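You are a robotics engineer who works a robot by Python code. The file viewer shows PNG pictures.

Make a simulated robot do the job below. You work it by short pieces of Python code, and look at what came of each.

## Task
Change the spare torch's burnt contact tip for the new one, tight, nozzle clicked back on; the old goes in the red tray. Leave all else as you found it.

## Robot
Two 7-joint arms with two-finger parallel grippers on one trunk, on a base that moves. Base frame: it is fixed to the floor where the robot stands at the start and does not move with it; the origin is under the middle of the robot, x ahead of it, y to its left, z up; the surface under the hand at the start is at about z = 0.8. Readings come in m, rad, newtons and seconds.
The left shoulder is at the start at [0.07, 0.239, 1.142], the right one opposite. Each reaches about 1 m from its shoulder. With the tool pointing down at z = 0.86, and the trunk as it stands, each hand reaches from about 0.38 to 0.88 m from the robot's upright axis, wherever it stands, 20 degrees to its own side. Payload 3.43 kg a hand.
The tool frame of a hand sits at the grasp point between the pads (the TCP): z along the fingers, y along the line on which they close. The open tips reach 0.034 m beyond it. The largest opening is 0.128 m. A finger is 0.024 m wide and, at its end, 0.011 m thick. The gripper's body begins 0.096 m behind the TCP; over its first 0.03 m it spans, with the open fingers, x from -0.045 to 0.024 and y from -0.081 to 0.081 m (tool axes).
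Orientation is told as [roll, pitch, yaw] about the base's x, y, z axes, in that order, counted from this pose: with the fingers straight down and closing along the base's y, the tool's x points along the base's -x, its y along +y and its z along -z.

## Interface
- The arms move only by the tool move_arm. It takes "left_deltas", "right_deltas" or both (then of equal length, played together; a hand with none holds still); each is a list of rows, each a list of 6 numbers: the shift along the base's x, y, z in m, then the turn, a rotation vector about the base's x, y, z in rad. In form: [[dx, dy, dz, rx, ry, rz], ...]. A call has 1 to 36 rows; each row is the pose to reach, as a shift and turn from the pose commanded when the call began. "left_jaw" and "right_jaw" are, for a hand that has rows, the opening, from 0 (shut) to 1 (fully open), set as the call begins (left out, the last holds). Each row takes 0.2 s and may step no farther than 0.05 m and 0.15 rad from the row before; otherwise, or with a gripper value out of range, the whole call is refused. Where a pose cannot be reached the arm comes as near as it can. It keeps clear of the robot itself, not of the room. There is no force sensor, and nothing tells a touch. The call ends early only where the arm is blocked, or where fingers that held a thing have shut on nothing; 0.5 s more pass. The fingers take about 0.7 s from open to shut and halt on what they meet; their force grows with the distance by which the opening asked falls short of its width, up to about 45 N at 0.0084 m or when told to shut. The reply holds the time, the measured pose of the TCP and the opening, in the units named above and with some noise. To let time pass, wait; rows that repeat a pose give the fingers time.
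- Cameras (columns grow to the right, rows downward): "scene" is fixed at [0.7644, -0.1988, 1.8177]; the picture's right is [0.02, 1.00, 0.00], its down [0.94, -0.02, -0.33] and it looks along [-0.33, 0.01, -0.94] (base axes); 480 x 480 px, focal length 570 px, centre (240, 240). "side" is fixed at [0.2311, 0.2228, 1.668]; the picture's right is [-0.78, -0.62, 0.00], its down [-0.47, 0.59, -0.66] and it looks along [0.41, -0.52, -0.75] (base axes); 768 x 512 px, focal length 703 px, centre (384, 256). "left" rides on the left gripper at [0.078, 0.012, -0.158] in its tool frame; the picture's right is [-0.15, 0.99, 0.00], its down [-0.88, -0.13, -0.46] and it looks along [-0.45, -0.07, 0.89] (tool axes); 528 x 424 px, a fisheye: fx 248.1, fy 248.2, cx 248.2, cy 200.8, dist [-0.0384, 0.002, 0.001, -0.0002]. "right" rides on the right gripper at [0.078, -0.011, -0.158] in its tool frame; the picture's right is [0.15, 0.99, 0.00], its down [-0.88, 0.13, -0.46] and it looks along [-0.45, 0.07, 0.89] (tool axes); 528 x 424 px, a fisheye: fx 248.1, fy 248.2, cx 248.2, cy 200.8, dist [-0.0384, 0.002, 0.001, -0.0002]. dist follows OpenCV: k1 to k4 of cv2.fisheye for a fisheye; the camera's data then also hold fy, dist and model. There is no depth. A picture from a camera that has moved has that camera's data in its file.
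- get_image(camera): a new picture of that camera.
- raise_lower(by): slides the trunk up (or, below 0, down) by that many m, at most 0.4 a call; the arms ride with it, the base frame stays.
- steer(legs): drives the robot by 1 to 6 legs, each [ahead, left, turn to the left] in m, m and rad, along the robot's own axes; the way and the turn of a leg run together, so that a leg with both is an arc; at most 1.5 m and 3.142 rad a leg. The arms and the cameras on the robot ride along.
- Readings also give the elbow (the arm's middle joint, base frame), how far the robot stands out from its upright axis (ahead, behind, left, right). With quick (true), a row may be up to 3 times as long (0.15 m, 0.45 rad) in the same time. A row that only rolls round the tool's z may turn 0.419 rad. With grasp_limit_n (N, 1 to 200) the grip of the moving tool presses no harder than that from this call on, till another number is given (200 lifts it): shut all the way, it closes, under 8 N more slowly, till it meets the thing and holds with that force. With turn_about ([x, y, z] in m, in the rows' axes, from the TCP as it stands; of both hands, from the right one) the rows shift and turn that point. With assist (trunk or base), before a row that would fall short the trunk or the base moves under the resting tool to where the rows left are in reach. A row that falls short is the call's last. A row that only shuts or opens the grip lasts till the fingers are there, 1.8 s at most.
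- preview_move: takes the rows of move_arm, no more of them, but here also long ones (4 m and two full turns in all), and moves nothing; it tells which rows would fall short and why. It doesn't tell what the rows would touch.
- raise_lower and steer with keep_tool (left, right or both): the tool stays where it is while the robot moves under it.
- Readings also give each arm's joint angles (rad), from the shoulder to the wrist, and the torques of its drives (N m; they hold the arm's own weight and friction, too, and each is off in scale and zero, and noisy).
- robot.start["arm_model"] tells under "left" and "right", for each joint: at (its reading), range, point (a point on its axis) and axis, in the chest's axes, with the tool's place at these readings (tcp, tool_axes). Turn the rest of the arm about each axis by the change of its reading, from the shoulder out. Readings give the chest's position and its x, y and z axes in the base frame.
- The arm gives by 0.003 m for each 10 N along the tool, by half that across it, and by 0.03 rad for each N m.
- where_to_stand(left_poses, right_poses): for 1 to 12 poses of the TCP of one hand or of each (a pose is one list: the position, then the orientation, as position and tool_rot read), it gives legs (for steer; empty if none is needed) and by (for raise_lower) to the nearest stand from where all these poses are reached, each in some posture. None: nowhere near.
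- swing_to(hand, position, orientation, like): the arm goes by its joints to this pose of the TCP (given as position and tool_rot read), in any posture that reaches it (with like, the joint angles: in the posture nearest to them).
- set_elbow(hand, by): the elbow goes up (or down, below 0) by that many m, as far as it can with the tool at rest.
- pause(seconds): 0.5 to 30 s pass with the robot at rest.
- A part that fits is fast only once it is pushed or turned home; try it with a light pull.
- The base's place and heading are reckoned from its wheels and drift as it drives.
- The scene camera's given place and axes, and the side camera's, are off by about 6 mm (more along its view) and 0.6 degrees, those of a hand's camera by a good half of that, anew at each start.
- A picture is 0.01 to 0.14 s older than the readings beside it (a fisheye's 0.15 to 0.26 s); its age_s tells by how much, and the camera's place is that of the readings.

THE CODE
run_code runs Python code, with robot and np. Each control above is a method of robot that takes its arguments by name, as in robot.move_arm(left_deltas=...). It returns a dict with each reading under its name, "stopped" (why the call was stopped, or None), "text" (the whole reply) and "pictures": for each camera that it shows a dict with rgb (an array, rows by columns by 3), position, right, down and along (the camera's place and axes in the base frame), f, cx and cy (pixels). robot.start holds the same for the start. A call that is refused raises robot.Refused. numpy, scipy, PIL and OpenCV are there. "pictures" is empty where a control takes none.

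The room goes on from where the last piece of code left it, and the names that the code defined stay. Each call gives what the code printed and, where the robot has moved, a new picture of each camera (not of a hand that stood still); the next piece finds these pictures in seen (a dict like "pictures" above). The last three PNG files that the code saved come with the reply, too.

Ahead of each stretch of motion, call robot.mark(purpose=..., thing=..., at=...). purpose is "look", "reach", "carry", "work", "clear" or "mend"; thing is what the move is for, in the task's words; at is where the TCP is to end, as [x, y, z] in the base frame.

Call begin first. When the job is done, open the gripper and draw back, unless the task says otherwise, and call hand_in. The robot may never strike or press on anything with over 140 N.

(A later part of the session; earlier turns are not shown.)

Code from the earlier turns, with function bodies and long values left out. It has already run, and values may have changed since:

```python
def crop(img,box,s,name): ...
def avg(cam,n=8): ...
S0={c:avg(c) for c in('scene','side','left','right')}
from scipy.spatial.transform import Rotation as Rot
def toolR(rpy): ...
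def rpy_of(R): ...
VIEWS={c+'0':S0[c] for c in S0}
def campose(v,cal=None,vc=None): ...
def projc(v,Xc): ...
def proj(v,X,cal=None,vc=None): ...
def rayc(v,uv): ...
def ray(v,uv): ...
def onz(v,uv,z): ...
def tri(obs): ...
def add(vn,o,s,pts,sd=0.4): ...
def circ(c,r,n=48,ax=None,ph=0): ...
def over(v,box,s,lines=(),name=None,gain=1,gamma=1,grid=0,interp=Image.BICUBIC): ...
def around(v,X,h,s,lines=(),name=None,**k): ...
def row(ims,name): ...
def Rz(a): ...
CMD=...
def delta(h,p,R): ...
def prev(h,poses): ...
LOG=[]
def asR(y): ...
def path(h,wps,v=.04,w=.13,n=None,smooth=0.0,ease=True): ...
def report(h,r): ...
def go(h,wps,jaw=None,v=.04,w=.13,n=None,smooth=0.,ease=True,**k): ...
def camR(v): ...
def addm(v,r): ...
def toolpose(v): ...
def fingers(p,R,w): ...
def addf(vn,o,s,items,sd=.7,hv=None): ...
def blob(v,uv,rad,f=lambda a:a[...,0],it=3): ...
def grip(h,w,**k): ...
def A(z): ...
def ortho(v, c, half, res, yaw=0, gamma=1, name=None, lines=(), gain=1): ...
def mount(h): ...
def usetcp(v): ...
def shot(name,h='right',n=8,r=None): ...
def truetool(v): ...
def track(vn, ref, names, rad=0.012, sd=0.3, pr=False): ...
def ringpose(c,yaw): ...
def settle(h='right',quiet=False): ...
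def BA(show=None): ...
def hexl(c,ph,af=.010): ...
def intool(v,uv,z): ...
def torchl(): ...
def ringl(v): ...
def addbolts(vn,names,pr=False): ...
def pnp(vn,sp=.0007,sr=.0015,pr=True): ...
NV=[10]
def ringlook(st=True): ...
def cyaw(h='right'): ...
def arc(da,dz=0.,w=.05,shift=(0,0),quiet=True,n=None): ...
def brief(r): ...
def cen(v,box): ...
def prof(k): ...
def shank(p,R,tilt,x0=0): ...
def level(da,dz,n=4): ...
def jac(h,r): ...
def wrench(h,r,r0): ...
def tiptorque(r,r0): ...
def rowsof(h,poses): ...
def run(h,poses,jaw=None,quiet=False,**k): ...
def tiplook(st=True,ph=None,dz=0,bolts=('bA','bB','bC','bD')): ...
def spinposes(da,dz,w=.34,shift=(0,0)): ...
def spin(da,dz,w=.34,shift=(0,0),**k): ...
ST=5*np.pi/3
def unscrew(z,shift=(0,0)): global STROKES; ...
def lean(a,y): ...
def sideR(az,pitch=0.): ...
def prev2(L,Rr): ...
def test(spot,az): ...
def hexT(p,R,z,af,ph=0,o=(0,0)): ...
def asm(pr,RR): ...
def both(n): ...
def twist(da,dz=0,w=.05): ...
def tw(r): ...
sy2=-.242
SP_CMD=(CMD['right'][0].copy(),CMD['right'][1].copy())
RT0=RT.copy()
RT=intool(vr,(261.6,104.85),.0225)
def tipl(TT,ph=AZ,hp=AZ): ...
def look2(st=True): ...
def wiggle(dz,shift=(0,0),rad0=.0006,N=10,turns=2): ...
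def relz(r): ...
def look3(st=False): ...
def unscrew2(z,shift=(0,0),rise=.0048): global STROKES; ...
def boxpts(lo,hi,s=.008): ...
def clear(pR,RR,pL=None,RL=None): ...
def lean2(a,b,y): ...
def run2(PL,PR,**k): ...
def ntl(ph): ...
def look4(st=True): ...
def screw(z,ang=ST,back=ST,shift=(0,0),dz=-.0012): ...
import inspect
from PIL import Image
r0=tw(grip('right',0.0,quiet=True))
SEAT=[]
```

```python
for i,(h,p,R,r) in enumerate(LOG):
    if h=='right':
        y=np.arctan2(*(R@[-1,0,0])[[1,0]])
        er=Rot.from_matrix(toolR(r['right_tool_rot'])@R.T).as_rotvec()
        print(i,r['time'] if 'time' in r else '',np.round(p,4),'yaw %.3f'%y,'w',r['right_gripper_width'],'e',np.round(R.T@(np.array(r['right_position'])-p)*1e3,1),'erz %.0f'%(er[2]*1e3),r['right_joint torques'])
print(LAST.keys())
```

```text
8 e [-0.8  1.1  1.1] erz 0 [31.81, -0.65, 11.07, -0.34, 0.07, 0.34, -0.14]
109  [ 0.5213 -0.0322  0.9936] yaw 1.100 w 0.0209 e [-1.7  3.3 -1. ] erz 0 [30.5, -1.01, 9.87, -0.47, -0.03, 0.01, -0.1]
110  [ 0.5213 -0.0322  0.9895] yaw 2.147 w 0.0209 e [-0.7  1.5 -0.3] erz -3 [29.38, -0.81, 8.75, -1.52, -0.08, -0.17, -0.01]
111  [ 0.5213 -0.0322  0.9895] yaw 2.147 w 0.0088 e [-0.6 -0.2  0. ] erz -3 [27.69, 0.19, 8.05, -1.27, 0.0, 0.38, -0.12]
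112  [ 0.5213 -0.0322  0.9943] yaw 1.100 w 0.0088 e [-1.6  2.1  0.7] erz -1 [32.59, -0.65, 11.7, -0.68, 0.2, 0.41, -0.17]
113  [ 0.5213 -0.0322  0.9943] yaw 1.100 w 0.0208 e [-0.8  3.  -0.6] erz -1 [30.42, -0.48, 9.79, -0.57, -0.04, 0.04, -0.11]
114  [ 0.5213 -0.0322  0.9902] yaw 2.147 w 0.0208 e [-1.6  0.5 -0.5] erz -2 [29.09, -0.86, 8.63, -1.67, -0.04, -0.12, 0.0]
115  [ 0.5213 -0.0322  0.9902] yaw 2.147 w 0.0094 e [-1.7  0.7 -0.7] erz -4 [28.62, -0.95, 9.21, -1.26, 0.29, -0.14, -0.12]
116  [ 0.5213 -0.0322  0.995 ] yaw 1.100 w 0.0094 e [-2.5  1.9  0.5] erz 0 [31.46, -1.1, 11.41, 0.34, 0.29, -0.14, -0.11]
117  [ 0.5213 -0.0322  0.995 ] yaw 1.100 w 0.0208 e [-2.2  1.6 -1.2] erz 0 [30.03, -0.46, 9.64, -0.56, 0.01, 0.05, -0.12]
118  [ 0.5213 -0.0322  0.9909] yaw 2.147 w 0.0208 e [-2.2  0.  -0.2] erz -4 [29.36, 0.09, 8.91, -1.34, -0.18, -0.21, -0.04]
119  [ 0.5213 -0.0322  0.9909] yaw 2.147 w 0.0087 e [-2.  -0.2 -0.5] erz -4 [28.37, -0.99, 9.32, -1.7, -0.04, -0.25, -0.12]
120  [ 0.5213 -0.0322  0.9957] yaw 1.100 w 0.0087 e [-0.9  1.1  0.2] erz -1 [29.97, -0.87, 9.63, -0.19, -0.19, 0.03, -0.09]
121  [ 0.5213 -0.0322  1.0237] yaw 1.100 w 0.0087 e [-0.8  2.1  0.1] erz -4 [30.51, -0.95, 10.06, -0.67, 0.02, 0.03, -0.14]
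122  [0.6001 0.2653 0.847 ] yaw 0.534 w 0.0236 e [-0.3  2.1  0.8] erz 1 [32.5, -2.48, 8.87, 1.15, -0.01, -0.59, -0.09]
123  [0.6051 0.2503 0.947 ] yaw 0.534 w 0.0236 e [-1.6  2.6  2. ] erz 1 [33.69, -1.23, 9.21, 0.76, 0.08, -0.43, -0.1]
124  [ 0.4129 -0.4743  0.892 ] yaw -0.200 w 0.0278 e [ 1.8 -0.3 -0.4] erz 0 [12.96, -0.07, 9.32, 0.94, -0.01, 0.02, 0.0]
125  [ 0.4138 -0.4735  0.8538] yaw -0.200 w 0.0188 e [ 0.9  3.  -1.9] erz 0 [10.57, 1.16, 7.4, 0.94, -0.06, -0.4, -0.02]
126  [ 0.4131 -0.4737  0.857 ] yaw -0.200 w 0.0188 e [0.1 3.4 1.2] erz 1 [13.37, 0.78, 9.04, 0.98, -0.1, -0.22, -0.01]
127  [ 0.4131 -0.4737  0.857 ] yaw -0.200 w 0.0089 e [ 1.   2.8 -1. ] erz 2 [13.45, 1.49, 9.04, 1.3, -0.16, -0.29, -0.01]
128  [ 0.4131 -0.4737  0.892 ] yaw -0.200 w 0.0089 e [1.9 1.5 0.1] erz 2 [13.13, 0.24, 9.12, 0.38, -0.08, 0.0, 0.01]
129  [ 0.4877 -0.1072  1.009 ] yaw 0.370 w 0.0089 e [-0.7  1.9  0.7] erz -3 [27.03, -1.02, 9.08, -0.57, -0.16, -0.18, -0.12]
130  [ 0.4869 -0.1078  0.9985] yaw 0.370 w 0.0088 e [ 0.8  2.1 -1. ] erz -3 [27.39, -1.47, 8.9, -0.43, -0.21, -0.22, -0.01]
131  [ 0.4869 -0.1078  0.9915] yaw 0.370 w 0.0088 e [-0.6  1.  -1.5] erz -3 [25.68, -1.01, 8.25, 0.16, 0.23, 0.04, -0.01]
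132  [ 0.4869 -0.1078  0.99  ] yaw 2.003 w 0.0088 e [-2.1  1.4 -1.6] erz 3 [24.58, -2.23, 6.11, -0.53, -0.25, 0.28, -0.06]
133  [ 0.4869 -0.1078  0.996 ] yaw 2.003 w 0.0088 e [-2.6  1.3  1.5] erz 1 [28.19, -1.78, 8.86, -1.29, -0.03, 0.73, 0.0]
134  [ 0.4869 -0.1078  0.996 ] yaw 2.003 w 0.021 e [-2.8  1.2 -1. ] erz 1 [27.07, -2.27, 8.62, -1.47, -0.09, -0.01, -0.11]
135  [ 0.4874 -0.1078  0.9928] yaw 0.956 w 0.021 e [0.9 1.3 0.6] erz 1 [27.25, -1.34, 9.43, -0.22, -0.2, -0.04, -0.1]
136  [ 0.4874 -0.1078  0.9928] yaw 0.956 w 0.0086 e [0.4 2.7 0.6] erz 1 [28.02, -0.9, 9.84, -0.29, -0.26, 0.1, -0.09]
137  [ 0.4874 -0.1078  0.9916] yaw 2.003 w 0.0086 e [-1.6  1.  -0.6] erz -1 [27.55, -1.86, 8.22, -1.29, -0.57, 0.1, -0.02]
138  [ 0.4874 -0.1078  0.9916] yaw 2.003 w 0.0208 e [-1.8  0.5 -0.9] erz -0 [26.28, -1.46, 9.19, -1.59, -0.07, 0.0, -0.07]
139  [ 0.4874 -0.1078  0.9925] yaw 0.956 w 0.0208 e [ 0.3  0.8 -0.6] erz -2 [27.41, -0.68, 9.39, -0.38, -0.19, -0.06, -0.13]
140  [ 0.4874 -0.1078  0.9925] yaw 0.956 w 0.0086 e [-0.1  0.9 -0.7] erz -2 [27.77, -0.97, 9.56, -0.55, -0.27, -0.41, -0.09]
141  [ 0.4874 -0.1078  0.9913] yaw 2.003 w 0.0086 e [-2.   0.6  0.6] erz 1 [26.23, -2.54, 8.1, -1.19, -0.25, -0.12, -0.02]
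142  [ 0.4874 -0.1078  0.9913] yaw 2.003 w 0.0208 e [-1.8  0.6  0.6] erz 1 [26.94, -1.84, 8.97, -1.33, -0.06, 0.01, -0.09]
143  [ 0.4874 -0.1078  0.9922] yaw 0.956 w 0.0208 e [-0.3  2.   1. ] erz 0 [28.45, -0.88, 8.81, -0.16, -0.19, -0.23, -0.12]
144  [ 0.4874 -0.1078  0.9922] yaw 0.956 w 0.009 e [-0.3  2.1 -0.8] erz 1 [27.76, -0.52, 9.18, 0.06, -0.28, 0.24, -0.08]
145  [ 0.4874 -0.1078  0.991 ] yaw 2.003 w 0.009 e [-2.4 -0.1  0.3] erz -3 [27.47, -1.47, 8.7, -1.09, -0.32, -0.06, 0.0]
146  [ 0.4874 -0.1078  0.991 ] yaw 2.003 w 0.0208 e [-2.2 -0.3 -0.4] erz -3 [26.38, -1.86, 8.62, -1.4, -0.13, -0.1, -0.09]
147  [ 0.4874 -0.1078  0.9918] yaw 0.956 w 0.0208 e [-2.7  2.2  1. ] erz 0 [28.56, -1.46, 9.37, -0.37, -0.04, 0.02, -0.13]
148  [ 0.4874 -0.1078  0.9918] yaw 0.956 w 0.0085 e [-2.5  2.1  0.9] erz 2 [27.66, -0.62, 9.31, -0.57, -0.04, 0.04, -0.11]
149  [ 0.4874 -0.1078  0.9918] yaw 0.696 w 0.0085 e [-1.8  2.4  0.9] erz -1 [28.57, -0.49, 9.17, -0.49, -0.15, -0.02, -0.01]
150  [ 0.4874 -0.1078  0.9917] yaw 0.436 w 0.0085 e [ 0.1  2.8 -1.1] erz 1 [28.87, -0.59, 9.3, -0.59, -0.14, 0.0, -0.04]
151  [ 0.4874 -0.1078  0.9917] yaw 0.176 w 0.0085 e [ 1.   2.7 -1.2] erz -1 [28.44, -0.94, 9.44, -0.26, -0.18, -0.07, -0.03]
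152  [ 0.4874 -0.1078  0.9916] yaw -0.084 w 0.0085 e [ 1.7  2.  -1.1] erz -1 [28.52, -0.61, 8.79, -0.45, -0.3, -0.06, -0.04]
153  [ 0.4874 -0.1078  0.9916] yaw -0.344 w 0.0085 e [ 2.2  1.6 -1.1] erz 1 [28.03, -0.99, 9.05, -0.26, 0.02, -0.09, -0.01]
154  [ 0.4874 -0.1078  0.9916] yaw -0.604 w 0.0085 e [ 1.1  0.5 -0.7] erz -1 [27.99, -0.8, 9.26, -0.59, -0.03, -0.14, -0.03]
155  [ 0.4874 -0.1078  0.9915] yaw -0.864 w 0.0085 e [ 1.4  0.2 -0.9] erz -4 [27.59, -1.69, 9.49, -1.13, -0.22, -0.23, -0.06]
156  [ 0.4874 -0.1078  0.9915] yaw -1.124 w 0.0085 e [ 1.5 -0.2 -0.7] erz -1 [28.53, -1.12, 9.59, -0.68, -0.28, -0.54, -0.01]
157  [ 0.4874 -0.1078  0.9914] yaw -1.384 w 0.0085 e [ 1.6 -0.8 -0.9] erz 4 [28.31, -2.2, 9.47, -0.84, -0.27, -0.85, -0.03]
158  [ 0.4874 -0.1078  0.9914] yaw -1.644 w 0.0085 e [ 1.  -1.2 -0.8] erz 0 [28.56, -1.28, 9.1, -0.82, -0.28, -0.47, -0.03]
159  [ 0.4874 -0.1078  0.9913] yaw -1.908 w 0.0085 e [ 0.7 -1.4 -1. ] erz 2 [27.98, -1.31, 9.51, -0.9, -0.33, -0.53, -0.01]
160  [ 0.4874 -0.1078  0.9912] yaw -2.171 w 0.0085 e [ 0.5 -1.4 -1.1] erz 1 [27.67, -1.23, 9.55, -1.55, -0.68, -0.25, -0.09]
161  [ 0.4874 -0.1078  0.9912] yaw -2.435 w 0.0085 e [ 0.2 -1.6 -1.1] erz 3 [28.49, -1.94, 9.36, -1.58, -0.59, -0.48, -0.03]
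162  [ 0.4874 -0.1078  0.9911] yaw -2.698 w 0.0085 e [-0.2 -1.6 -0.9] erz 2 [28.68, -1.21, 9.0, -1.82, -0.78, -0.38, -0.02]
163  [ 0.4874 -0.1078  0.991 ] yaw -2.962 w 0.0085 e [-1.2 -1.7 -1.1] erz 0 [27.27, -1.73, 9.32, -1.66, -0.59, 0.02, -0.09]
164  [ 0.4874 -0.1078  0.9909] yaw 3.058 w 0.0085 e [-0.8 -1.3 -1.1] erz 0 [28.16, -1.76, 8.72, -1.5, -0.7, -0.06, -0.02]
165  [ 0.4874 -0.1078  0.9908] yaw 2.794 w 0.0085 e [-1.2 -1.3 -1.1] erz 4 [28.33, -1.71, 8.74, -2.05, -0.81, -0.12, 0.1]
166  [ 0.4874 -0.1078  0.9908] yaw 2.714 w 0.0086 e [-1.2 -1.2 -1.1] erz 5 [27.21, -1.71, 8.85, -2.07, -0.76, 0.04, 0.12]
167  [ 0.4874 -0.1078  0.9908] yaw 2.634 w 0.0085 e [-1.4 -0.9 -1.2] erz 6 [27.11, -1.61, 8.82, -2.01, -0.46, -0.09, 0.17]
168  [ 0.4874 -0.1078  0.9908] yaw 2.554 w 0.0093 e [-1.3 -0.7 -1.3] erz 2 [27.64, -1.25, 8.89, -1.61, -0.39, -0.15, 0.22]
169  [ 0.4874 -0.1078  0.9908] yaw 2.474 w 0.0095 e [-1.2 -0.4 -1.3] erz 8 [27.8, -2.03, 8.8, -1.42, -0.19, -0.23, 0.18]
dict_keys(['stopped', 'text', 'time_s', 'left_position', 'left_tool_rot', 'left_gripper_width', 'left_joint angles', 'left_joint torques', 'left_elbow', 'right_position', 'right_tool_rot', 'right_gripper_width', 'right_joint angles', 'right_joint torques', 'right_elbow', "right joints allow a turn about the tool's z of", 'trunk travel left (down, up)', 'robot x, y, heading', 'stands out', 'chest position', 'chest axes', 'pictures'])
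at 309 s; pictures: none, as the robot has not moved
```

```python
for i,(h,p,R,r) in enumerate(LOG[:100]):
    if h=='right':
        y=np.arctan2(*(R@[-1,0,0])[[1,0]])
        er=Rot.from_matrix(toolR(r['right_tool_rot'])@R.T).as_rotvec()
        print(i,r['time_s'],np.round(p,3),'y %.3f'%y,'w',r['right_gripper_width'],np.round(R.T@(np.array(r['right_position'])-p)*1e3,1),'%.0f'%(er[2]*1e3),r['right_joint torques'])
```

```text
.1]
20 34.0 [ 0.649 -0.209  1.016] y -0.265 w 0.0096 [ 1.3  1.8 -0.7] 3 [29.31, -2.96, 9.27, -0.09, 0.14, -0.4, -0.03]
21 37.0 [ 0.649 -0.209  1.014] y -0.265 w 0.0096 [1.5 1.  0.4] -1 [31.06, -2.54, 10.31, -0.85, 0.03, -0.14, -0.07]
22 38.9 [ 0.648 -0.209  1.013] y -0.265 w 0.0096 [ 0.1  1.  -0.6] 2 [30.7, -1.81, 9.99, -0.67, -0.19, -0.39, -0.09]
23 40.0 [ 0.649 -0.207  1.013] y -0.220 w 0.0096 [ 1.3  2.5 -1.1] 2 [30.64, -2.54, 10.41, -0.41, 0.13, -0.46, -0.06]
24 40.7 [ 0.649 -0.204  1.013] y -0.175 w 0.0096 [0.2 1.  0.5] -2 [30.26, -3.09, 10.53, -0.23, 0.25, -0.49, -0.08]
25 41.3 [ 0.65  -0.201  1.013] y -0.130 w 0.0096 [ 0.9  2.2 -0.8] -6 [30.74, -2.29, 10.79, -0.14, 0.21, -0.68, -0.17]
26 41.8 [ 0.65  -0.198  1.013] y -0.085 w 0.0096 [ 0.5  0.1 -0.6] -7 [30.68, -2.99, 10.65, -0.36, 0.21, -0.82, -0.17]
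27 42.5 [ 0.65  -0.196  1.013] y -0.040 w 0.0096 [ 0.7  1.2 -0.7] -5 [32.27, -3.21, 10.48, -0.53, 0.1, -1.02, -0.15]
28 43.3 [ 0.65  -0.192  1.013] y 0.020 w 0.0096 [ 0.5  1.5 -0.8] -3 [31.26, -3.04, 10.79, -0.55, 0.29, -0.76, -0.09]
29 44.1 [ 0.65  -0.187  1.013] y 0.100 w 0.0096 [ 1.2  1.1 -0.2] -4 [30.8, -2.7, 10.56, -0.47, 0.16, -0.39, -0.11]
30 45.1 [ 0.648 -0.178  1.013] y 0.250 w 0.0096 [-0.2  2.6 -0. ] 4 [31.56, -2.74, 11.02, -0.54, 0.06, -0.79, 0.05]
31 46.7 [ 0.641 -0.161  1.013] y 0.550 w 0.0096 [-0.7  2.5 -1.6] 1 [30.7, -2.15, 10.07, -0.43, 0.17, -0.24, -0.05]
32 48.7 [ 0.641 -0.161  1.047] y 0.550 w 0.0096 [-1.   3.1  0. ] 1 [32.18, -2.26, 10.23, -1.14, -0.08, -0.04, -0.08]
33 52.1 [ 0.503 -0.34   0.841] y -0.266 w 0.0096 [ 2.6  0.6 -0.7] -0 [21.49, -1.39, 8.98, 1.29, -0.22, -0.27, -0.01]
34 53.3 [ 0.504 -0.34   0.839] y -0.266 w 0.0096 [ 2.1  1.3 -1.6] 4 [20.9, -2.45, 9.07, 0.53, -0.2, -0.39, -0.12]
35 53.9 [ 0.504 -0.34   0.839] y -0.266 w 0.0318 [ 0.9  2.  -2.1] 5 [21.09, -1.1, 8.68, 0.53, -0.23, -0.06, -0.13]
36 55.0 [ 0.504 -0.34   0.879] y -0.264 w 0.0315 [ 1.6  1.5 -0.5] 1 [22.48, -2.62, 9.63, 0.6, -0.04, -0.01, -0.12]
37 62.1 [ 0.588 -0.193  1.056] y 1.547 w 0.0273 [-1.9  0.2 -1. ] -1 [28.69, -3.08, 9.3, -1.51, -0.17, -0.26, 0.0]
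38 63.8 [ 0.588 -0.194  1.02 ] y 1.547 w 0.0273 [-1.3  1.1 -0.3] -1 [27.89, -2.96, 9.3, -1.53, -0.18, -0.21, -0.04]
39 64.9 [ 0.588 -0.194  1.02 ] y 1.547 w 0.0091 [-1.3  0.6 -0.4] -1 [28.37, -2.53, 9.58, -2.01, -0.03, -0.31, -0.12]
40 68.9 [ 0.588 -0.194  1.023] y 0.500 w 0.0091 [0.1 2.1 1.7] -0 [30.3, -1.93, 10.96, 0.13, 0.31, 0.48, -0.14]
41 70.3 [ 0.588 -0.194  1.023] y 0.500 w 0.0209 [-0.1  2.8  1.2] 1 [29.5, -2.02, 9.73, -0.31, -0.04, -0.03, -0.01]
42 73.9 [ 0.588 -0.194  1.021] y 1.547 w 0.0209 [-2.2  1.2 -0.2] -0 [28.38, -3.74, 9.03, -1.81, -0.07, -0.04, -0.05]
43 74.8 [ 0.588 -0.194  1.021] y 1.547 w 0.0091 [-2.5  0.9 -1.4] -1 [26.75, -3.66, 8.55, -1.7, -0.03, -0.06, -0.11]
44 78.8 [ 0.588 -0.194  1.024] y 0.500 w 0.0091 [-1.3  1.2  1.5] 4 [30.32, -1.64, 10.87, -0.23, 0.27, 0.61, -0.14]
45 79.6 [ 0.588 -0.194  1.024] y 0.500 w 0.0209 [-0.1  2.8 -0.7] -3 [28.66, -2.18, 9.49, -0.65, -0.09, -0.04, 0.01]
46 83.1 [ 0.588 -0.194  1.021] y 1.547 w 0.0209 [-2.3  0.9  0.3] -2 [28.93, -3.76, 8.96, -1.77, -0.05, -0.06, 0.01]
47 84.1 [ 0.588 -0.194  1.021] y 1.547 w 0.0089 [-3.8  0.8 -1.6] -2 [27.23, -3.72, 8.45, -0.55, 0.31, 0.17, -0.04]
48 88.3 [ 0.588 -0.194  1.024] y 0.500 w 0.0089 [-0.8  2.2  0.4] 4 [30.74, -2.09, 10.84, 0.06, 0.49, 0.45, -0.13]
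49 88.7 [ 0.588 -0.194  1.026] y 0.500 w 0.0089 [-0.8  2.2  2.4] -0 [33.39, -1.92, 11.52, -0.54, 0.45, 0.63, 0.01]
50 89.8 [ 0.588 -0.194  1.026] y 0.500 w 0.0211 [-0.8  2.7 -0.5] -0 [29.87, -1.49, 9.84, -0.19, -0.05, -0.09, 0.02]
51 93.3 [ 0.588 -0.194  1.021] y 1.547 w 0.0211 [-1.5  0.7  1.1] -4 [29.17, -3.55, 9.06, -1.78, -0.05, -0.01, -0.01]
52 94.1 [ 0.588 -0.194  1.021] y 1.547 w 0.0121 [-1.6  0.7  0.8] -5 [28.44, -2.93, 9.13, -0.82, 0.15, 0.1, -0.02]
53 95.0 [ 0.588 -0.194  1.021] y 1.547 w 0.0182 [-1.7  0.9  1.1] -5 [28.04, -3.63, 8.91, -1.64, -0.21, -0.23, -0.12]
54 95.6 [ 0.588 -0.194  1.024] y 1.547 w 0.0182 [-3.   0.1 -1.3] -5 [28.81, -3.67, 9.38, -1.85, -0.09, 0.02, -0.13]
55 96.4 [ 0.588 -0.194  1.024] y 1.547 w 0.0089 [-3.1 -0.2 -0.9] -5 [28.56, -3.42, 8.82, -0.92, 0.16, 0.35, 0.02]
56 100.4 [ 0.588 -0.194  1.028] y 0.500 w 0.0089 [-0.8  2.4  3.3] 0 [33.92, -2.04, 13.12, -0.57, 0.35, 0.51, -0.12]
57 101.2 [ 0.588 -0.194  1.028] y 0.500 w 0.0211 [-0.9  3.1  0.7] -0 [28.97, -1.99, 9.7, -0.51, -0.07, -0.06, -0.03]
58 104.8 [ 0.588 -0.194  1.024] y 1.547 w 0.0211 [-1.   1.4  0.1] -3 [28.95, -3.72, 9.21, -1.66, -0.09, -0.08, -0.02]
59 105.8 [ 0.588 -0.194  1.024] y 1.547 w 0.0087 [-2.   1.9 -0.6] -3 [26.7, -3.74, 8.59, -1.42, 0.08, 0.06, -0.14]
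60 109.7 [ 0.588 -0.194  1.028] y 0.500 w 0.0087 [ 0.5  3.4 -0.5] -0 [29.22, -2.29, 9.86, -0.44, -0.17, -0.02, -0.11]
61 111.0 [ 0.588 -0.194  1.058] y 0.500 w 0.0087 [0.2 3.  0.3] -2 [29.76, -2.21, 9.85, -0.9, -0.04, 0.01, -0.15]
69 125.1 [ 0.521 -0.032  0.988] y -1.200 w 0.0087 [ 1.6 -0.1  0. ] 2 [29.19, -0.79, 9.11, -1.01, -0.04, -0.11, -0.01]
74 134.0 [ 0.521 -0.032  0.988] y -1.150 w 0.0087 [ 2.6  0.2 -1.2] -8 [29.4, -0.22, 10.07, -0.89, -0.1, -0.5, -0.28]
75 135.2 [ 0.521 -0.032  0.988] y -1.100 w 0.0086 [ 2.4 -0.  -0.9] -4 [29.54, -0.71, 9.91, 0.07, 0.38, -0.08, -0.27]
76 135.9 [ 0.521 -0.032  0.988] y -1.050 w 0.0085 [ 2.7  0.1 -1. ] -10 [28.6, -1.54, 9.9, 0.16, 0.58, -0.19, -0.39]
77 136.7 [ 0.521 -0.032  0.988] y -1.000 w 0.0091 [ 1.6  0.2 -0.2] -9 [29.08, -0.79, 9.55, 0.47, 0.51, 0.28, -0.37]
78 137.4 [ 0.521 -0.032  0.988] y -0.950 w 0.0094 [ 1.4  0.  -0.1] -9 [28.92, -0.58, 9.86, -0.27, 0.36, 0.41, -0.46]
79 138.0 [ 0.521 -0.032  0.988] y -0.900 w 0.0095 [ 1.6 -0.1 -0.2] -9 [28.8, -0.52, 9.76, 0.22, 0.38, 0.42, -0.46]
80 138.5 [ 0.521 -0.032  0.988] y -0.900 w 0.0298 [ 2.1 -0.5 -0.7] -1 [29.37, -0.51, 9.69, -1.2, -0.03, -0.06, -0.12]
81 139.8 [ 0.521 -0.032  1.033] y -0.800 w 0.0298 [3.8 0.3 0.3] -5 [29.65, -0.41, 9.68, -1.33, -0.1, -0.02, -0.16]
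82 144.4 [ 0.505 -0.338  0.842] y -0.242 w 0.0344 [ 2.1  2.9 -1.2] -6 [21.96, -0.59, 9.36, 1.07, -0.19, -0.17, -0.04]
83 145.5 [ 0.505 -0.338  0.842] y -0.242 w 0.0098 [2.1 3.1 0.2] 2 [21.88, -0.96, 9.37, 0.86, -0.09, -0.13, -0.14]
84 149.7 [ 0.582 -0.039  1.022] y -0.133 w 0.0098 [2.4 3.3 1.1] -4 [31.22, -0.45, 9.9, -0.79, -0.1, -0.09, -0.12]
85 151.6 [ 0.583 -0.043  0.995] y -0.147 w 0.0098 [ 1.3  1.3 -0.1] 0 [31.2, -0.08, 9.99, -0.42, -0.17, -0.25, -0.04]
86 152.9 [ 0.584 -0.041  0.993] y -0.147 w 0.0098 [ 0.8  1.1 -0.9] -0 [31.21, -0.87, 9.87, -0.5, -0.21, -0.24, -0.05]
87 155.7 [ 0.584 -0.041  0.989] y -0.147 w 0.0098 [0.7 1.8 0.3] 0 [31.73, -1.13, 9.98, -0.76, -0.23, -0.18, -0.1]
88 157.0 [ 0.584 -0.041  0.985] y -0.147 w 0.0098 [ 0.4  1.4 -0.9] 2 [31.36, -0.34, 9.87, -0.35, -0.34, -0.42, 0.03]
89 158.0 [ 0.584 -0.038  0.985] y -0.087 w 0.0098 [1.1 0.6 0. ] -4 [31.49, -0.81, 10.61, -0.61, 0.11, -0.71, -0.21]
90 159.2 [ 0.584 -0.034  0.985] y -0.027 w 0.0099 [-0.1  2.6  0.1] -3 [32.07, -0.49, 11.08, -0.18, 0.19, -0.42, -0.49]
91 160.1 [ 0.584 -0.03   0.985] y 0.033 w 0.0099 [0.4 1.  0.3] -9 [31.37, -1.57, 10.81, -0.16, 0.25, -0.12, -0.6]
92 161.1 [ 0.584 -0.026  0.985] y 0.093 w 0.0099 [ 1.1  2.  -0.7] -5 [32.77, -1.56, 10.7, 0.24, 0.65, -0.09, -0.53]
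93 162.1 [ 0.584 -0.023  0.985] y 0.153 w 0.0099 [ 1.1  1.8 -0.1] -7 [31.32, -1.55, 10.54, 0.09, 0.57, -0.16, -0.45]
94 163.0 [ 0.583 -0.019  0.985] y 0.213 w 0.0099 [ 0.9  2.5 -0.2] -7 [31.55, -1.59, 10.84, 0.07, 0.35, -0.29, -0.34]
95 163.9 [ 0.58  -0.01   0.985] y 0.363 w 0.0094 [-0.1  2.9 -0.2] -4 [31.41, -1.36, 10.49, -0.16, 0.33, -0.14, -0.11]
96 165.8 [0.569 0.009 0.985] y 0.713 w 0.0094 [-0.7  1.2  1.5] -0 [31.7, -0.33, 10.6, -0.78, -0.21, -0.63, -0.07]
97 167.9 [0.569 0.009 1.023] y 0.713 w 0.0094 [-2.   1.9 -0.2] -0 [32.3, -0.74, 10.23, -0.9, -0.04, 0.06, -0.13]
98 171.7 [ 0.505 -0.338  0.843] y -0.242 w 0.0094 [ 0.5 -0.1  0.3] -1 [21.56, -0.36, 9.05, 1.24, -0.16, -0.18, -0.11]
99 173.0 [ 0.505 -0.338  0.843] y -0.242 w 0.0296 [1.  1.7 0.6] -1 [21.84, -1.05, 9.25, 0.89, -0.1, -0.05, -0.01]
at 309 s; pictures: none, as the robot has not moved
```

```python
for i in list(range(74,81))+list(range(87,97)):
    h,p,R,r=LOG[i]
    print(i,r['left_gripper_width'],r['left_position'],r['left_joint torques'],r['right_joint torques'][6])
def tt(i,base):
    h,p,R,r=LOG[i];w=wrench('right',r,[LOG[j][3] for j in base]);T=(w[3:]+np.cross(-R@RT,w[:3]))[2]
    y=np.arctan2(*(R@[-1,0,0])[[1,0]]);print(i,'yaw %.3f'%y,'F',np.round(R.T@w[:3],1),'Mz %.2f T %.2f'%(w[5],T))
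for i in range(22,32): tt(i,[19,20,21,22])
for i in range(88,97): tt(i,[85,86,87,88])
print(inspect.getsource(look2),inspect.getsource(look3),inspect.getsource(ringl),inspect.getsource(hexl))
print(RT,RT0,SP_CMD,sy2)
v=S0['side'];over(v,(150,30,480,370),3,name='card.png')
```

```text
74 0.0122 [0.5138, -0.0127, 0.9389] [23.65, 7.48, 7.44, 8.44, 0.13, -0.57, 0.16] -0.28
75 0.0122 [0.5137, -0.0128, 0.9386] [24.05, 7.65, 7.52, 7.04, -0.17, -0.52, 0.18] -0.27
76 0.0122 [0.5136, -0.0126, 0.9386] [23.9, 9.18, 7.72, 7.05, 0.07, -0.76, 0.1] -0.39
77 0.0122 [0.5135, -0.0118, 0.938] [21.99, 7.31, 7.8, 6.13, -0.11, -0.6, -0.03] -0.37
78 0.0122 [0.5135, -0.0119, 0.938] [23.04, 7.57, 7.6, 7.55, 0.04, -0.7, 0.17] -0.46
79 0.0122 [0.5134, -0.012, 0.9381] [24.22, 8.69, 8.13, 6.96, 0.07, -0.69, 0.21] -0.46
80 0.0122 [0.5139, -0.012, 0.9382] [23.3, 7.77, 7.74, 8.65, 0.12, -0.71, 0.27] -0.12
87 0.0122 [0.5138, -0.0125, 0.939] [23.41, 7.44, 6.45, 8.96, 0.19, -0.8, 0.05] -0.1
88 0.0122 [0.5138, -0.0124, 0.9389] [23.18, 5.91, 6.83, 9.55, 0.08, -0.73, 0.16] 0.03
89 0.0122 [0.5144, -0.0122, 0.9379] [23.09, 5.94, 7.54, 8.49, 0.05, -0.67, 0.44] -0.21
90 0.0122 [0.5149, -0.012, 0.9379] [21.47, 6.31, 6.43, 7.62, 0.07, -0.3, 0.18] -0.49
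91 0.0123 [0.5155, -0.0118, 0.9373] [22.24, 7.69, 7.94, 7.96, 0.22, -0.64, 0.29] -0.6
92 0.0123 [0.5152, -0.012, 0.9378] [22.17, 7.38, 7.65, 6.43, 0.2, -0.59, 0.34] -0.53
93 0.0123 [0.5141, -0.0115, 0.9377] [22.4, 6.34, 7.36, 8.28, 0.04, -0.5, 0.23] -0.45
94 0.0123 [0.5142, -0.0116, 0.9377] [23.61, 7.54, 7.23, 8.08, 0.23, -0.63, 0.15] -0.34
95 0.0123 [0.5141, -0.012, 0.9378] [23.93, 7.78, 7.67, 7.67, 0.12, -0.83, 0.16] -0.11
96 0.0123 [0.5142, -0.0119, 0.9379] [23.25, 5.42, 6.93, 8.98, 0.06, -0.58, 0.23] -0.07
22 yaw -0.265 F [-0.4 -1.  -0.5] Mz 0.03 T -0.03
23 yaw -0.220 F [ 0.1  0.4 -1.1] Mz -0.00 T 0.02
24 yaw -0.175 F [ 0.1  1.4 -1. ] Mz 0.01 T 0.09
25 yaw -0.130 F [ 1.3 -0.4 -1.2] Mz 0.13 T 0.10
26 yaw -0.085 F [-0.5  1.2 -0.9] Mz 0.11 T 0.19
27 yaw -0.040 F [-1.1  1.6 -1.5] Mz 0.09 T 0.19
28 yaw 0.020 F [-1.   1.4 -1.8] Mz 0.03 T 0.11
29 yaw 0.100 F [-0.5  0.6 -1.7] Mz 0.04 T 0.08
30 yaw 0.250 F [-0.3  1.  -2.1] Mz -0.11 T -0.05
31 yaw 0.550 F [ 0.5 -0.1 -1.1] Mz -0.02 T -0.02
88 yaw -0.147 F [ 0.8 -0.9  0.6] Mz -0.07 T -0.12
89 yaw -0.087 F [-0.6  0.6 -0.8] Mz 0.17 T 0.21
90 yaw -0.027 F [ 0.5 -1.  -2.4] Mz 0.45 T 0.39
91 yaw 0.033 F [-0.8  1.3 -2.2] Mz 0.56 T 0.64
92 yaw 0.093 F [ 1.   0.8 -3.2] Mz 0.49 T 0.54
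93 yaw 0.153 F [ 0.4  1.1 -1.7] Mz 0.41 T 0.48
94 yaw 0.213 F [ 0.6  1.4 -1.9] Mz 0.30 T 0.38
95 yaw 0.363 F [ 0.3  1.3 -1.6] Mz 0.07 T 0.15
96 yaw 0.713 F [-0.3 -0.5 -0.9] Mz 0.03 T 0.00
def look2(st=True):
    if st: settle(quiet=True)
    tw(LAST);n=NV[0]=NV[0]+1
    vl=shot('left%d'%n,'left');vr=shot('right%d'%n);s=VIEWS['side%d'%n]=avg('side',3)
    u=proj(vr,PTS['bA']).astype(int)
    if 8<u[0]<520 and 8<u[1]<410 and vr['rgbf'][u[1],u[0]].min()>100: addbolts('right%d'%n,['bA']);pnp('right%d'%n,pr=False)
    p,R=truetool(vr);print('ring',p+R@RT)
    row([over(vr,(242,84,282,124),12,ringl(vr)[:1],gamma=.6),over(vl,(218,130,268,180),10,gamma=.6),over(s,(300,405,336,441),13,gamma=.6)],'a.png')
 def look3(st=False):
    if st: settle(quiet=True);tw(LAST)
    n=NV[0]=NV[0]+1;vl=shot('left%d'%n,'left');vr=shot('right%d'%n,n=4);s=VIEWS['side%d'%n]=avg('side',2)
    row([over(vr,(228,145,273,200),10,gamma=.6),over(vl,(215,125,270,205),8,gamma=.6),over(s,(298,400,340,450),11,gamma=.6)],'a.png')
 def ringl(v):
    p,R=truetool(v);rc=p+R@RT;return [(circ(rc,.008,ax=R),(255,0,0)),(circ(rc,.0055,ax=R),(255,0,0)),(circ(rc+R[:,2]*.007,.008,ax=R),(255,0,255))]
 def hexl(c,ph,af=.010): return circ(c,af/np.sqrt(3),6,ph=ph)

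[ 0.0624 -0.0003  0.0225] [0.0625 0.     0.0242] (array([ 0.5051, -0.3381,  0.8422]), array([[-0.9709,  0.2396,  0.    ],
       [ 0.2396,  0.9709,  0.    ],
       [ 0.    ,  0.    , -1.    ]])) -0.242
at 309 s; pictures: card.png
```

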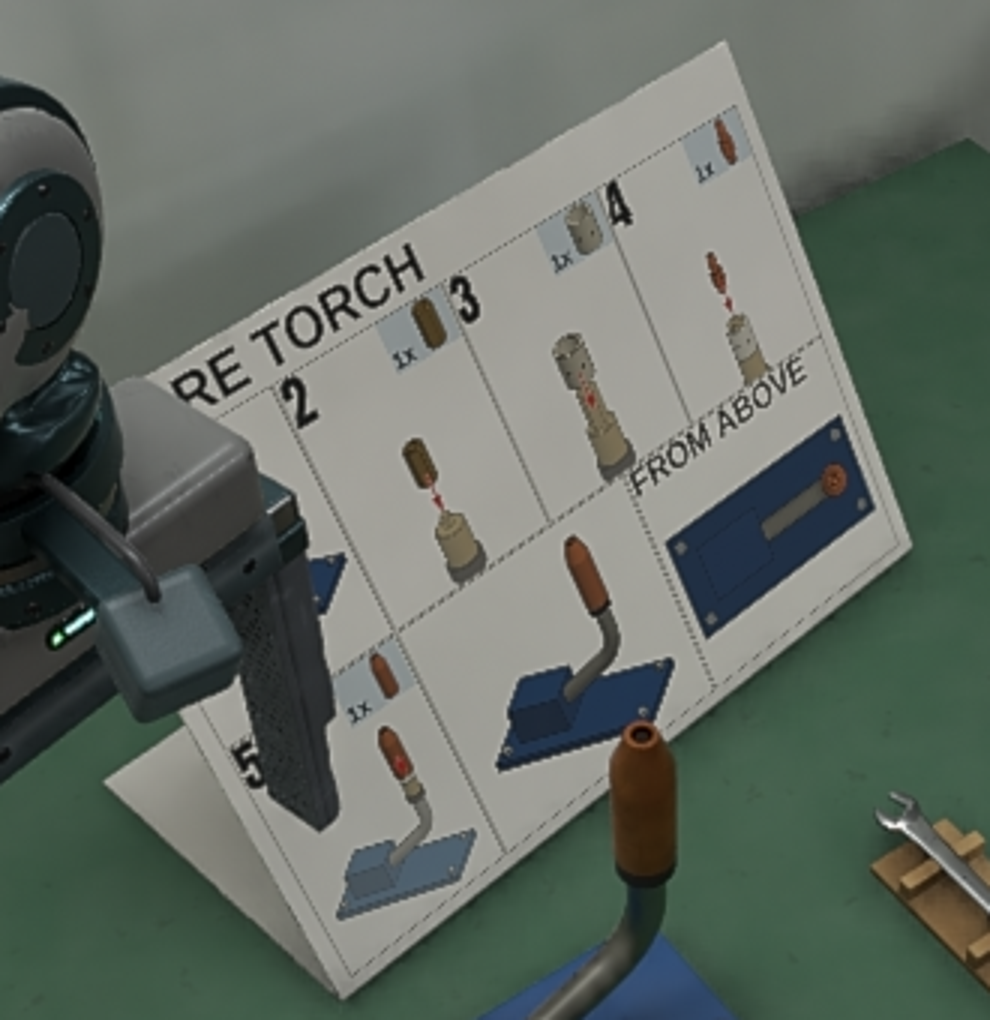

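```python
print([k for k in VIEWS if k.startswith('s')])
s=avg('side',6);sc=avg('scene',6)
ks=[k for k in VIEWS if k.startswith('side')]
p,R=SP_CMD;rc=p+[-.001,.002,0]+R@RT
L=[(circ(rc,.008),(255,0,0)),(np.array([rc,rc-R[:,0]*.126]),(0,255,255))]
ims=[over(s,(430,285,525,375),6,L)]
row(ims+[over(sc,(135,235,200,325),6,L)],'a.png')
row([over(VIEWS[k],(430,285,525,375),2) for k in ks[-14:-7]],'b.png')
row([over(VIEWS[k],(430,285,525,375),2) for k in ks[-7:]],'c.png')
for i in (69,84,85,86,87,88): h,p,R,r=LOG[i];print(i,p,p+R@RT,np.array(r['right_position'])+toolR(r['right_tool_rot'])@RT,r['right_position'],r['left_position'])
print(LAST['right_position'],LAST['left_position'])
```

```text
['scene0', 'side0', 'side1', 'side4', 'side5', 'scene5', 'side9', 'side10', 'side11', 'side12', 'side13', 'side14', 'side15', 'side16', 'side17', 'side18', 'side19', 'side21', 'scene21', 'side22', 'side23', 'side24', 'side25', 'side26', 'side27', 'side28', 'side29', 'side34', 'scene34', 'side36', 'side37', 'side38', 'side39', 'side40', 'side41', 'side44', 'side45', 'side46', 'side47', 'side53']
69 [ 0.521 -0.032  0.988] [0.4981 0.0261 0.9655] [0.4972 0.0274 0.9655] [0.5203, -0.0306, 0.988] [0.7574, 0.1223, 0.9433]
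84 [ 0.5823 -0.0394  1.0216] [ 0.5204 -0.0315  0.9991] [ 0.5185 -0.0277  0.9979] [0.5804, -0.0359, 1.0205] [0.5137, -0.0125, 0.939]
85 [ 0.5829 -0.0426  0.9951] [ 0.5211 -0.0338  0.9726] [ 0.52   -0.0323  0.9727] [0.5818, -0.0411, 0.9952] [0.5137, -0.0125, 0.939]
86 [ 0.5835 -0.0411  0.9931] [ 0.5217 -0.0323  0.9706] [ 0.5211 -0.0311  0.9714] [0.5829, -0.0399, 0.994] [0.5137, -0.0125, 0.939]
87 [ 0.5838 -0.0412  0.9891] [ 0.522  -0.0324  0.9666] [ 0.5216 -0.0305  0.9663] [0.5834, -0.0393, 0.9888] [0.5138, -0.0125, 0.939]
88 [ 0.5838 -0.0412  0.9851] [ 0.522  -0.0324  0.9626] [ 0.5218 -0.0311  0.9635] [0.5836, -0.0398, 0.986] [0.5138, -0.0124, 0.9389]
[0.4867, -0.1068, 0.9921] [0.4789, -0.0887, 0.9389]
at 309 s; pictures: a.png, b.png, c.png
```

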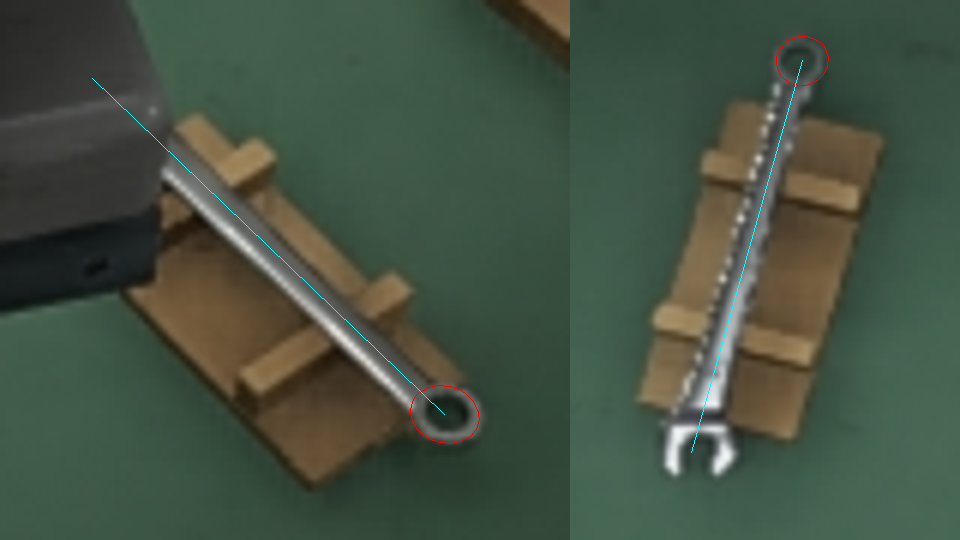

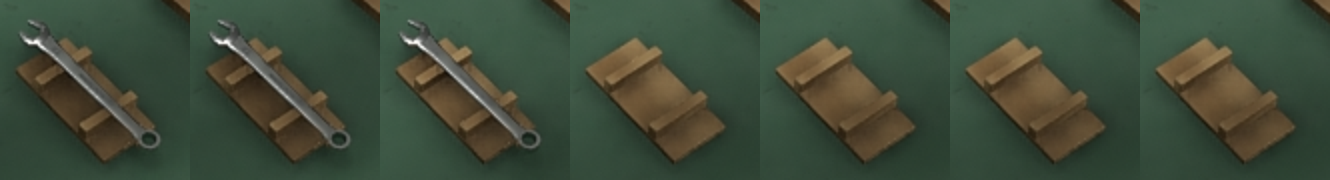

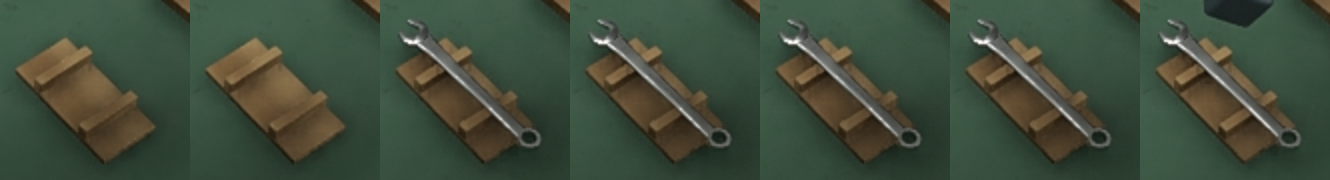

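```python
p0,R0=CMD['right'][0].copy(),CMD['right'][1].copy();TIP_CMD=(p0.copy(),R0.copy(),LAST)
robot.mark(purpose='clear',thing='new contact tip',at=[0.487,-0.108,1.035])
grip('right',.034,quiet=True,grasp_limit_n=200);tw(LAST)
n=NV[0]=NV[0]+1;vr=shot('right%d'%n);vl=shot('left%d'%n,'left');N_OPEN=n
robot.mark(purpose='reach',thing='spanner',at=[float(x) for x in SP_CMD[0]])
y0=cyaw()-2*np.pi
wps=[(p0+[0,0,.045],y0+.05),([0.492,-0.17,1.04],y0+1.3),([0.500,-0.28,1.0],y0+2.6),(SP_CMD[0]+[0,0,.07],sy2),(SP_CMD[0]+[0,0,.03],sy2)]
P=path('right',wps,v=.04,w=.3,smooth=.5)
P+= [(SP_CMD[0]+[0,0,dz],SP_CMD[1]) for dz in (.016,.006,0.0)]
print(len(P),min(clear(*x) for x in P[1:]));print(np.round([x[0] for x in P],3))
print(robot.preview_move(right_deltas=rowsof('right',P))['text'])
row([over(vr,(225,145,275,205),12,gamma=.6),over(vl,(212,135,272,205),10,gamma=.6)],'a.png')
```

```text
yaw 0.000 r [-0.9  2.6  1.4] [   7.   -3. 2472.] 0.0333 l [-1.2 -0.8  1.4] [-901. 2304.   -1.] 0.0122 tau7 -0.01 L [10.53, -0.2, -0.65, 0.28] None
25 0.04376538894678972
[[ 0.487 -0.108  1.008]
 [ 0.488 -0.112  1.03 ]
 [ 0.489 -0.124  1.037]
 [ 0.49  -0.139  1.038]
 [ 0.491 -0.153  1.039]
 [ 0.492 -0.169  1.038]
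 [ 0.494 -0.191  1.032]
 [ 0.495 -0.216  1.023]
 [ 0.497 -0.241  1.014]
 [ 0.499 -0.265  1.005]
 [ 0.5   -0.282  0.996]
 [ 0.501 -0.289  0.987]
 [ 0.501 -0.295  0.978]
 [ 0.502 -0.301  0.969]
 [ 0.502 -0.307  0.96 ]
 [ 0.503 -0.313  0.951]
 [ 0.503 -0.319  0.942]
 [ 0.504 -0.325  0.932]
 [ 0.504 -0.331  0.923]
 [ 0.505 -0.336  0.911]
 [ 0.505 -0.338  0.889]
 [ 0.505 -0.338  0.872]
 [ 0.505 -0.338  0.858]
 [ 0.505 -0.338  0.848]
 [ 0.505 -0.338  0.842]]
right hand would fall short: row 23, 24, 25 (row 23: joint 6, 7 at its end (1 is at the shoulder); short by 0.007 m and 1.292 rad; another posture of the arm reaches the last pose; with assist the robot looks for a place from which the rows are in reach)
at 310 s; pictures: scene, right, left, side, a.png
```

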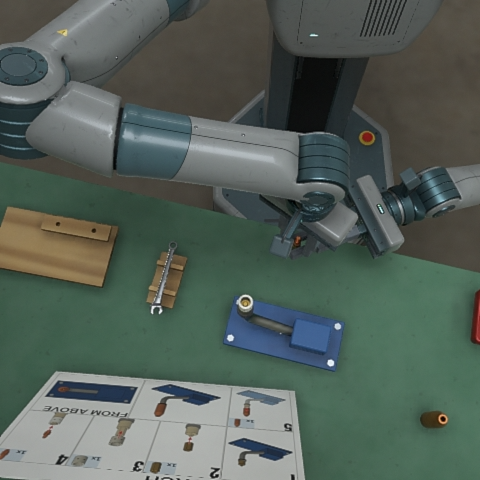

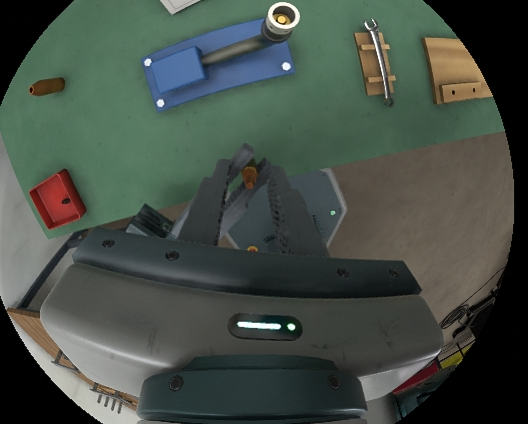

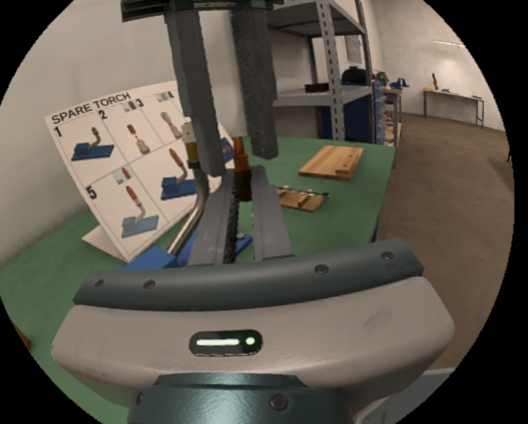

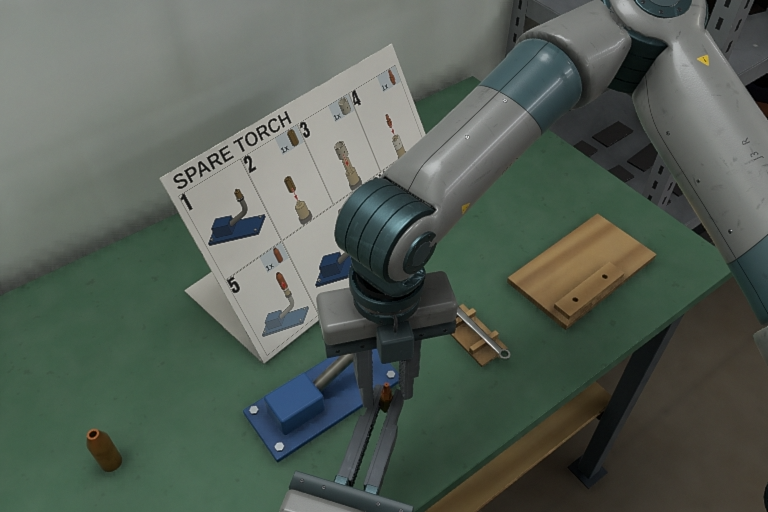

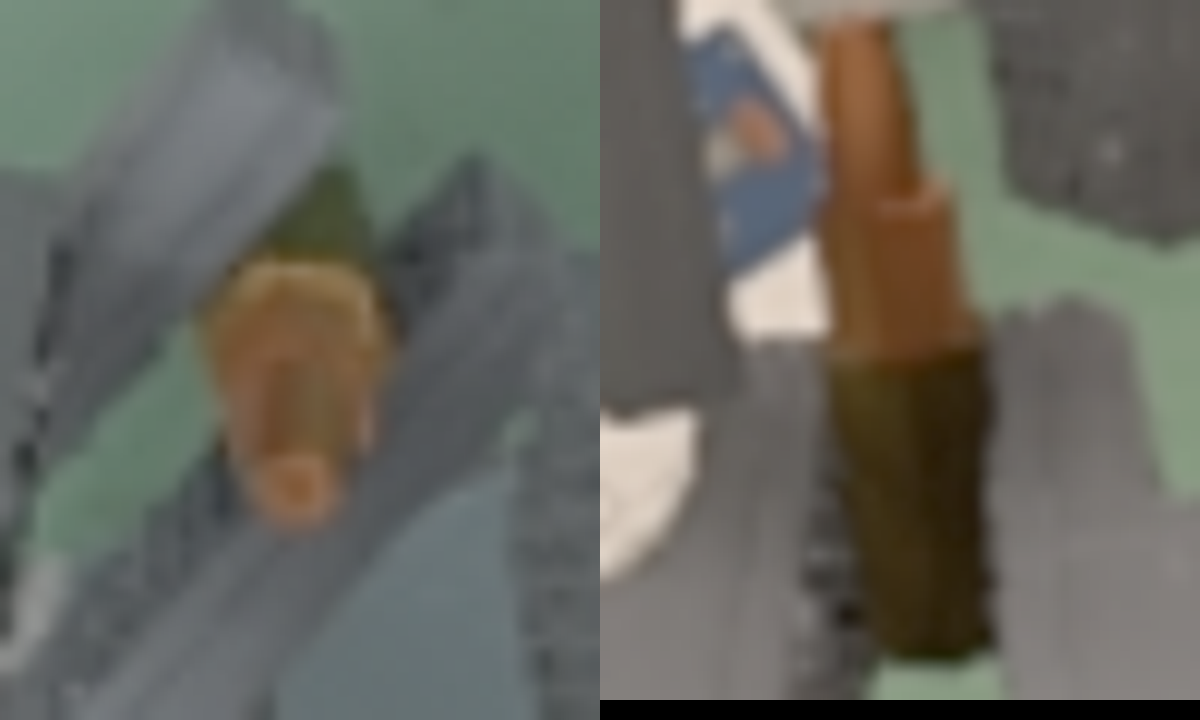

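```python
R0=np.diag([-1.,1,-1])
import types
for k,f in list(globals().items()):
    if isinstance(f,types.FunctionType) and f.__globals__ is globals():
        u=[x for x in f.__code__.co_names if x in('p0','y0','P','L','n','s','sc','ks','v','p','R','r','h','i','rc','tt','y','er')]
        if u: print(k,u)
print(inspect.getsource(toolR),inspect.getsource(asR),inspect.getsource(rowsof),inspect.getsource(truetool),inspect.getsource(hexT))
tw(LAST)
vr=shot('right%d'%N_OPEN,n=16);vl=shot('left%d'%N_OPEN,'left',n=16)
def prism(c,ph,af,z0,z1,col):
    a=circ([c[0],c[1],z0],af/np.sqrt(3),6,ph=ph);b=circ([c[0],c[1],z1],af/np.sqrt(3),6,ph=ph)
    return [(a,col),(b,col)]+[(np.array([a[i],b[i]]),col) for i in range(6)]
print(onz(vr,(225+298/12,145+488/12),.979))
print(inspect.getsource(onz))
```

```text
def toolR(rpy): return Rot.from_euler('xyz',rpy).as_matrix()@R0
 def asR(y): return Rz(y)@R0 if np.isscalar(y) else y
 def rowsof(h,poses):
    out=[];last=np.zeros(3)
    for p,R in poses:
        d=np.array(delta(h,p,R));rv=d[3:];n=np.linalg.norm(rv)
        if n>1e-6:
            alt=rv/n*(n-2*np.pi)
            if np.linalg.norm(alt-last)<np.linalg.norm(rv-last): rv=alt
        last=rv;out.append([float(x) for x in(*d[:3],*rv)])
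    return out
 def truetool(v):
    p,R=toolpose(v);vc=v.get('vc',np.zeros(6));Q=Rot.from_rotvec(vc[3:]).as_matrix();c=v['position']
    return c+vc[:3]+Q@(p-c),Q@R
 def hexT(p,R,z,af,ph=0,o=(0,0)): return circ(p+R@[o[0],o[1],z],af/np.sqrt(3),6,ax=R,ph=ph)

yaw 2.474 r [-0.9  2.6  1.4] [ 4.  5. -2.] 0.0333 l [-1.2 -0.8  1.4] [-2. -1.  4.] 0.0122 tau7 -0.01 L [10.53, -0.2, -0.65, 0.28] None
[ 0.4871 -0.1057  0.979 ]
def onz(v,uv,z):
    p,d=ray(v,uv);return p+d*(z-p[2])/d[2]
at 310 s; pictures: none, as the robot has not moved
```

```python
top=tri([(vr,(225+298/12,145+488/12)),(vl,(212+(853-600)/10,135+22/10))]) if False else None
cr=onz(vr,(225+298/12,145+488/12),.979)
cl_=onz(vl,(212+(853-600)/10,135+22/10),.979);print(cl_)
ims=[]
for ph in (2.55,2.70,2.85):
    ims.append(over(vl,(228,148,258,178),14,prism((.4867,-.1064),ph,.010,.954,.9645,(0,255,255))+prism((.4867,-.1064),-1.2,.013,.929,.954,(255,255,0)),gamma=.6))
row(ims,'a.png')
row([over(vl,(228,148,258,178),20,gamma=.6,interp=Image.LANCZOS),over(vr,(237,162,263,192),20,gamma=.8,gain=1.6,interp=Image.LANCZOS)],'b.png')
pp=CMD['right'][0].copy();y0=cyaw()-2*np.pi
wps=[(pp+[0,0,.045],y0+.05),([0.492,-0.17,1.04],y0+1.2),([0.500,-0.28,1.0],y0+2.6),(SP_CMD[0]+[0,0,.07],sy2),(SP_CMD[0]+[0,0,.03],sy2)]
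P=path('right',wps,v=.04,w=.3,smooth=.5)
P+= [(SP_CMD[0]+[0,0,dz],SP_CMD[1]) for dz in (.016,.006,0.0)]
print(len(P),min(clear(*x) for x in P[1:]));print(np.round(rowsof('right',P),3))
print(robot.preview_move(right_deltas=rowsof('right',P))['text'])
```

```text
[ 0.4869 -0.1085  0.979 ]
19 0.043220660378099296
[[ 0.    -0.     0.016  0.     0.     0.019]
 [ 0.    -0.004  0.039  0.     0.     0.071]
 [ 0.001 -0.017  0.046  0.     0.     0.357]
 [ 0.002 -0.032  0.047  0.     0.     0.644]
 [ 0.004 -0.048  0.048  0.     0.     0.93 ]
 [ 0.005 -0.065  0.047  0.     0.     1.217]
 [ 0.006 -0.086  0.04   0.     0.     1.503]
 [ 0.008 -0.109  0.032  0.     0.     1.79 ]
 [ 0.01  -0.131  0.024  0.     0.     2.076]
 [ 0.011 -0.153  0.016  0.     0.     2.363]
 [ 0.013 -0.174  0.002  0.     0.     2.649]
 [ 0.014 -0.192 -0.021  0.     0.     2.936]
 [ 0.016 -0.21  -0.047  0.     0.     3.223]
 [ 0.017 -0.225 -0.075  0.     0.     3.509]
 [ 0.018 -0.23  -0.102  0.     0.     3.567]
 [ 0.018 -0.23  -0.119  0.     0.     3.567]
 [ 0.018 -0.23  -0.133  0.     0.     3.567]
 [ 0.018 -0.23  -0.143  0.     0.     3.567]
 [ 0.018 -0.23  -0.149  0.     0.     3.567]]
every row is in reach
at 310 s; pictures: scene, side, a.png, b.png
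```

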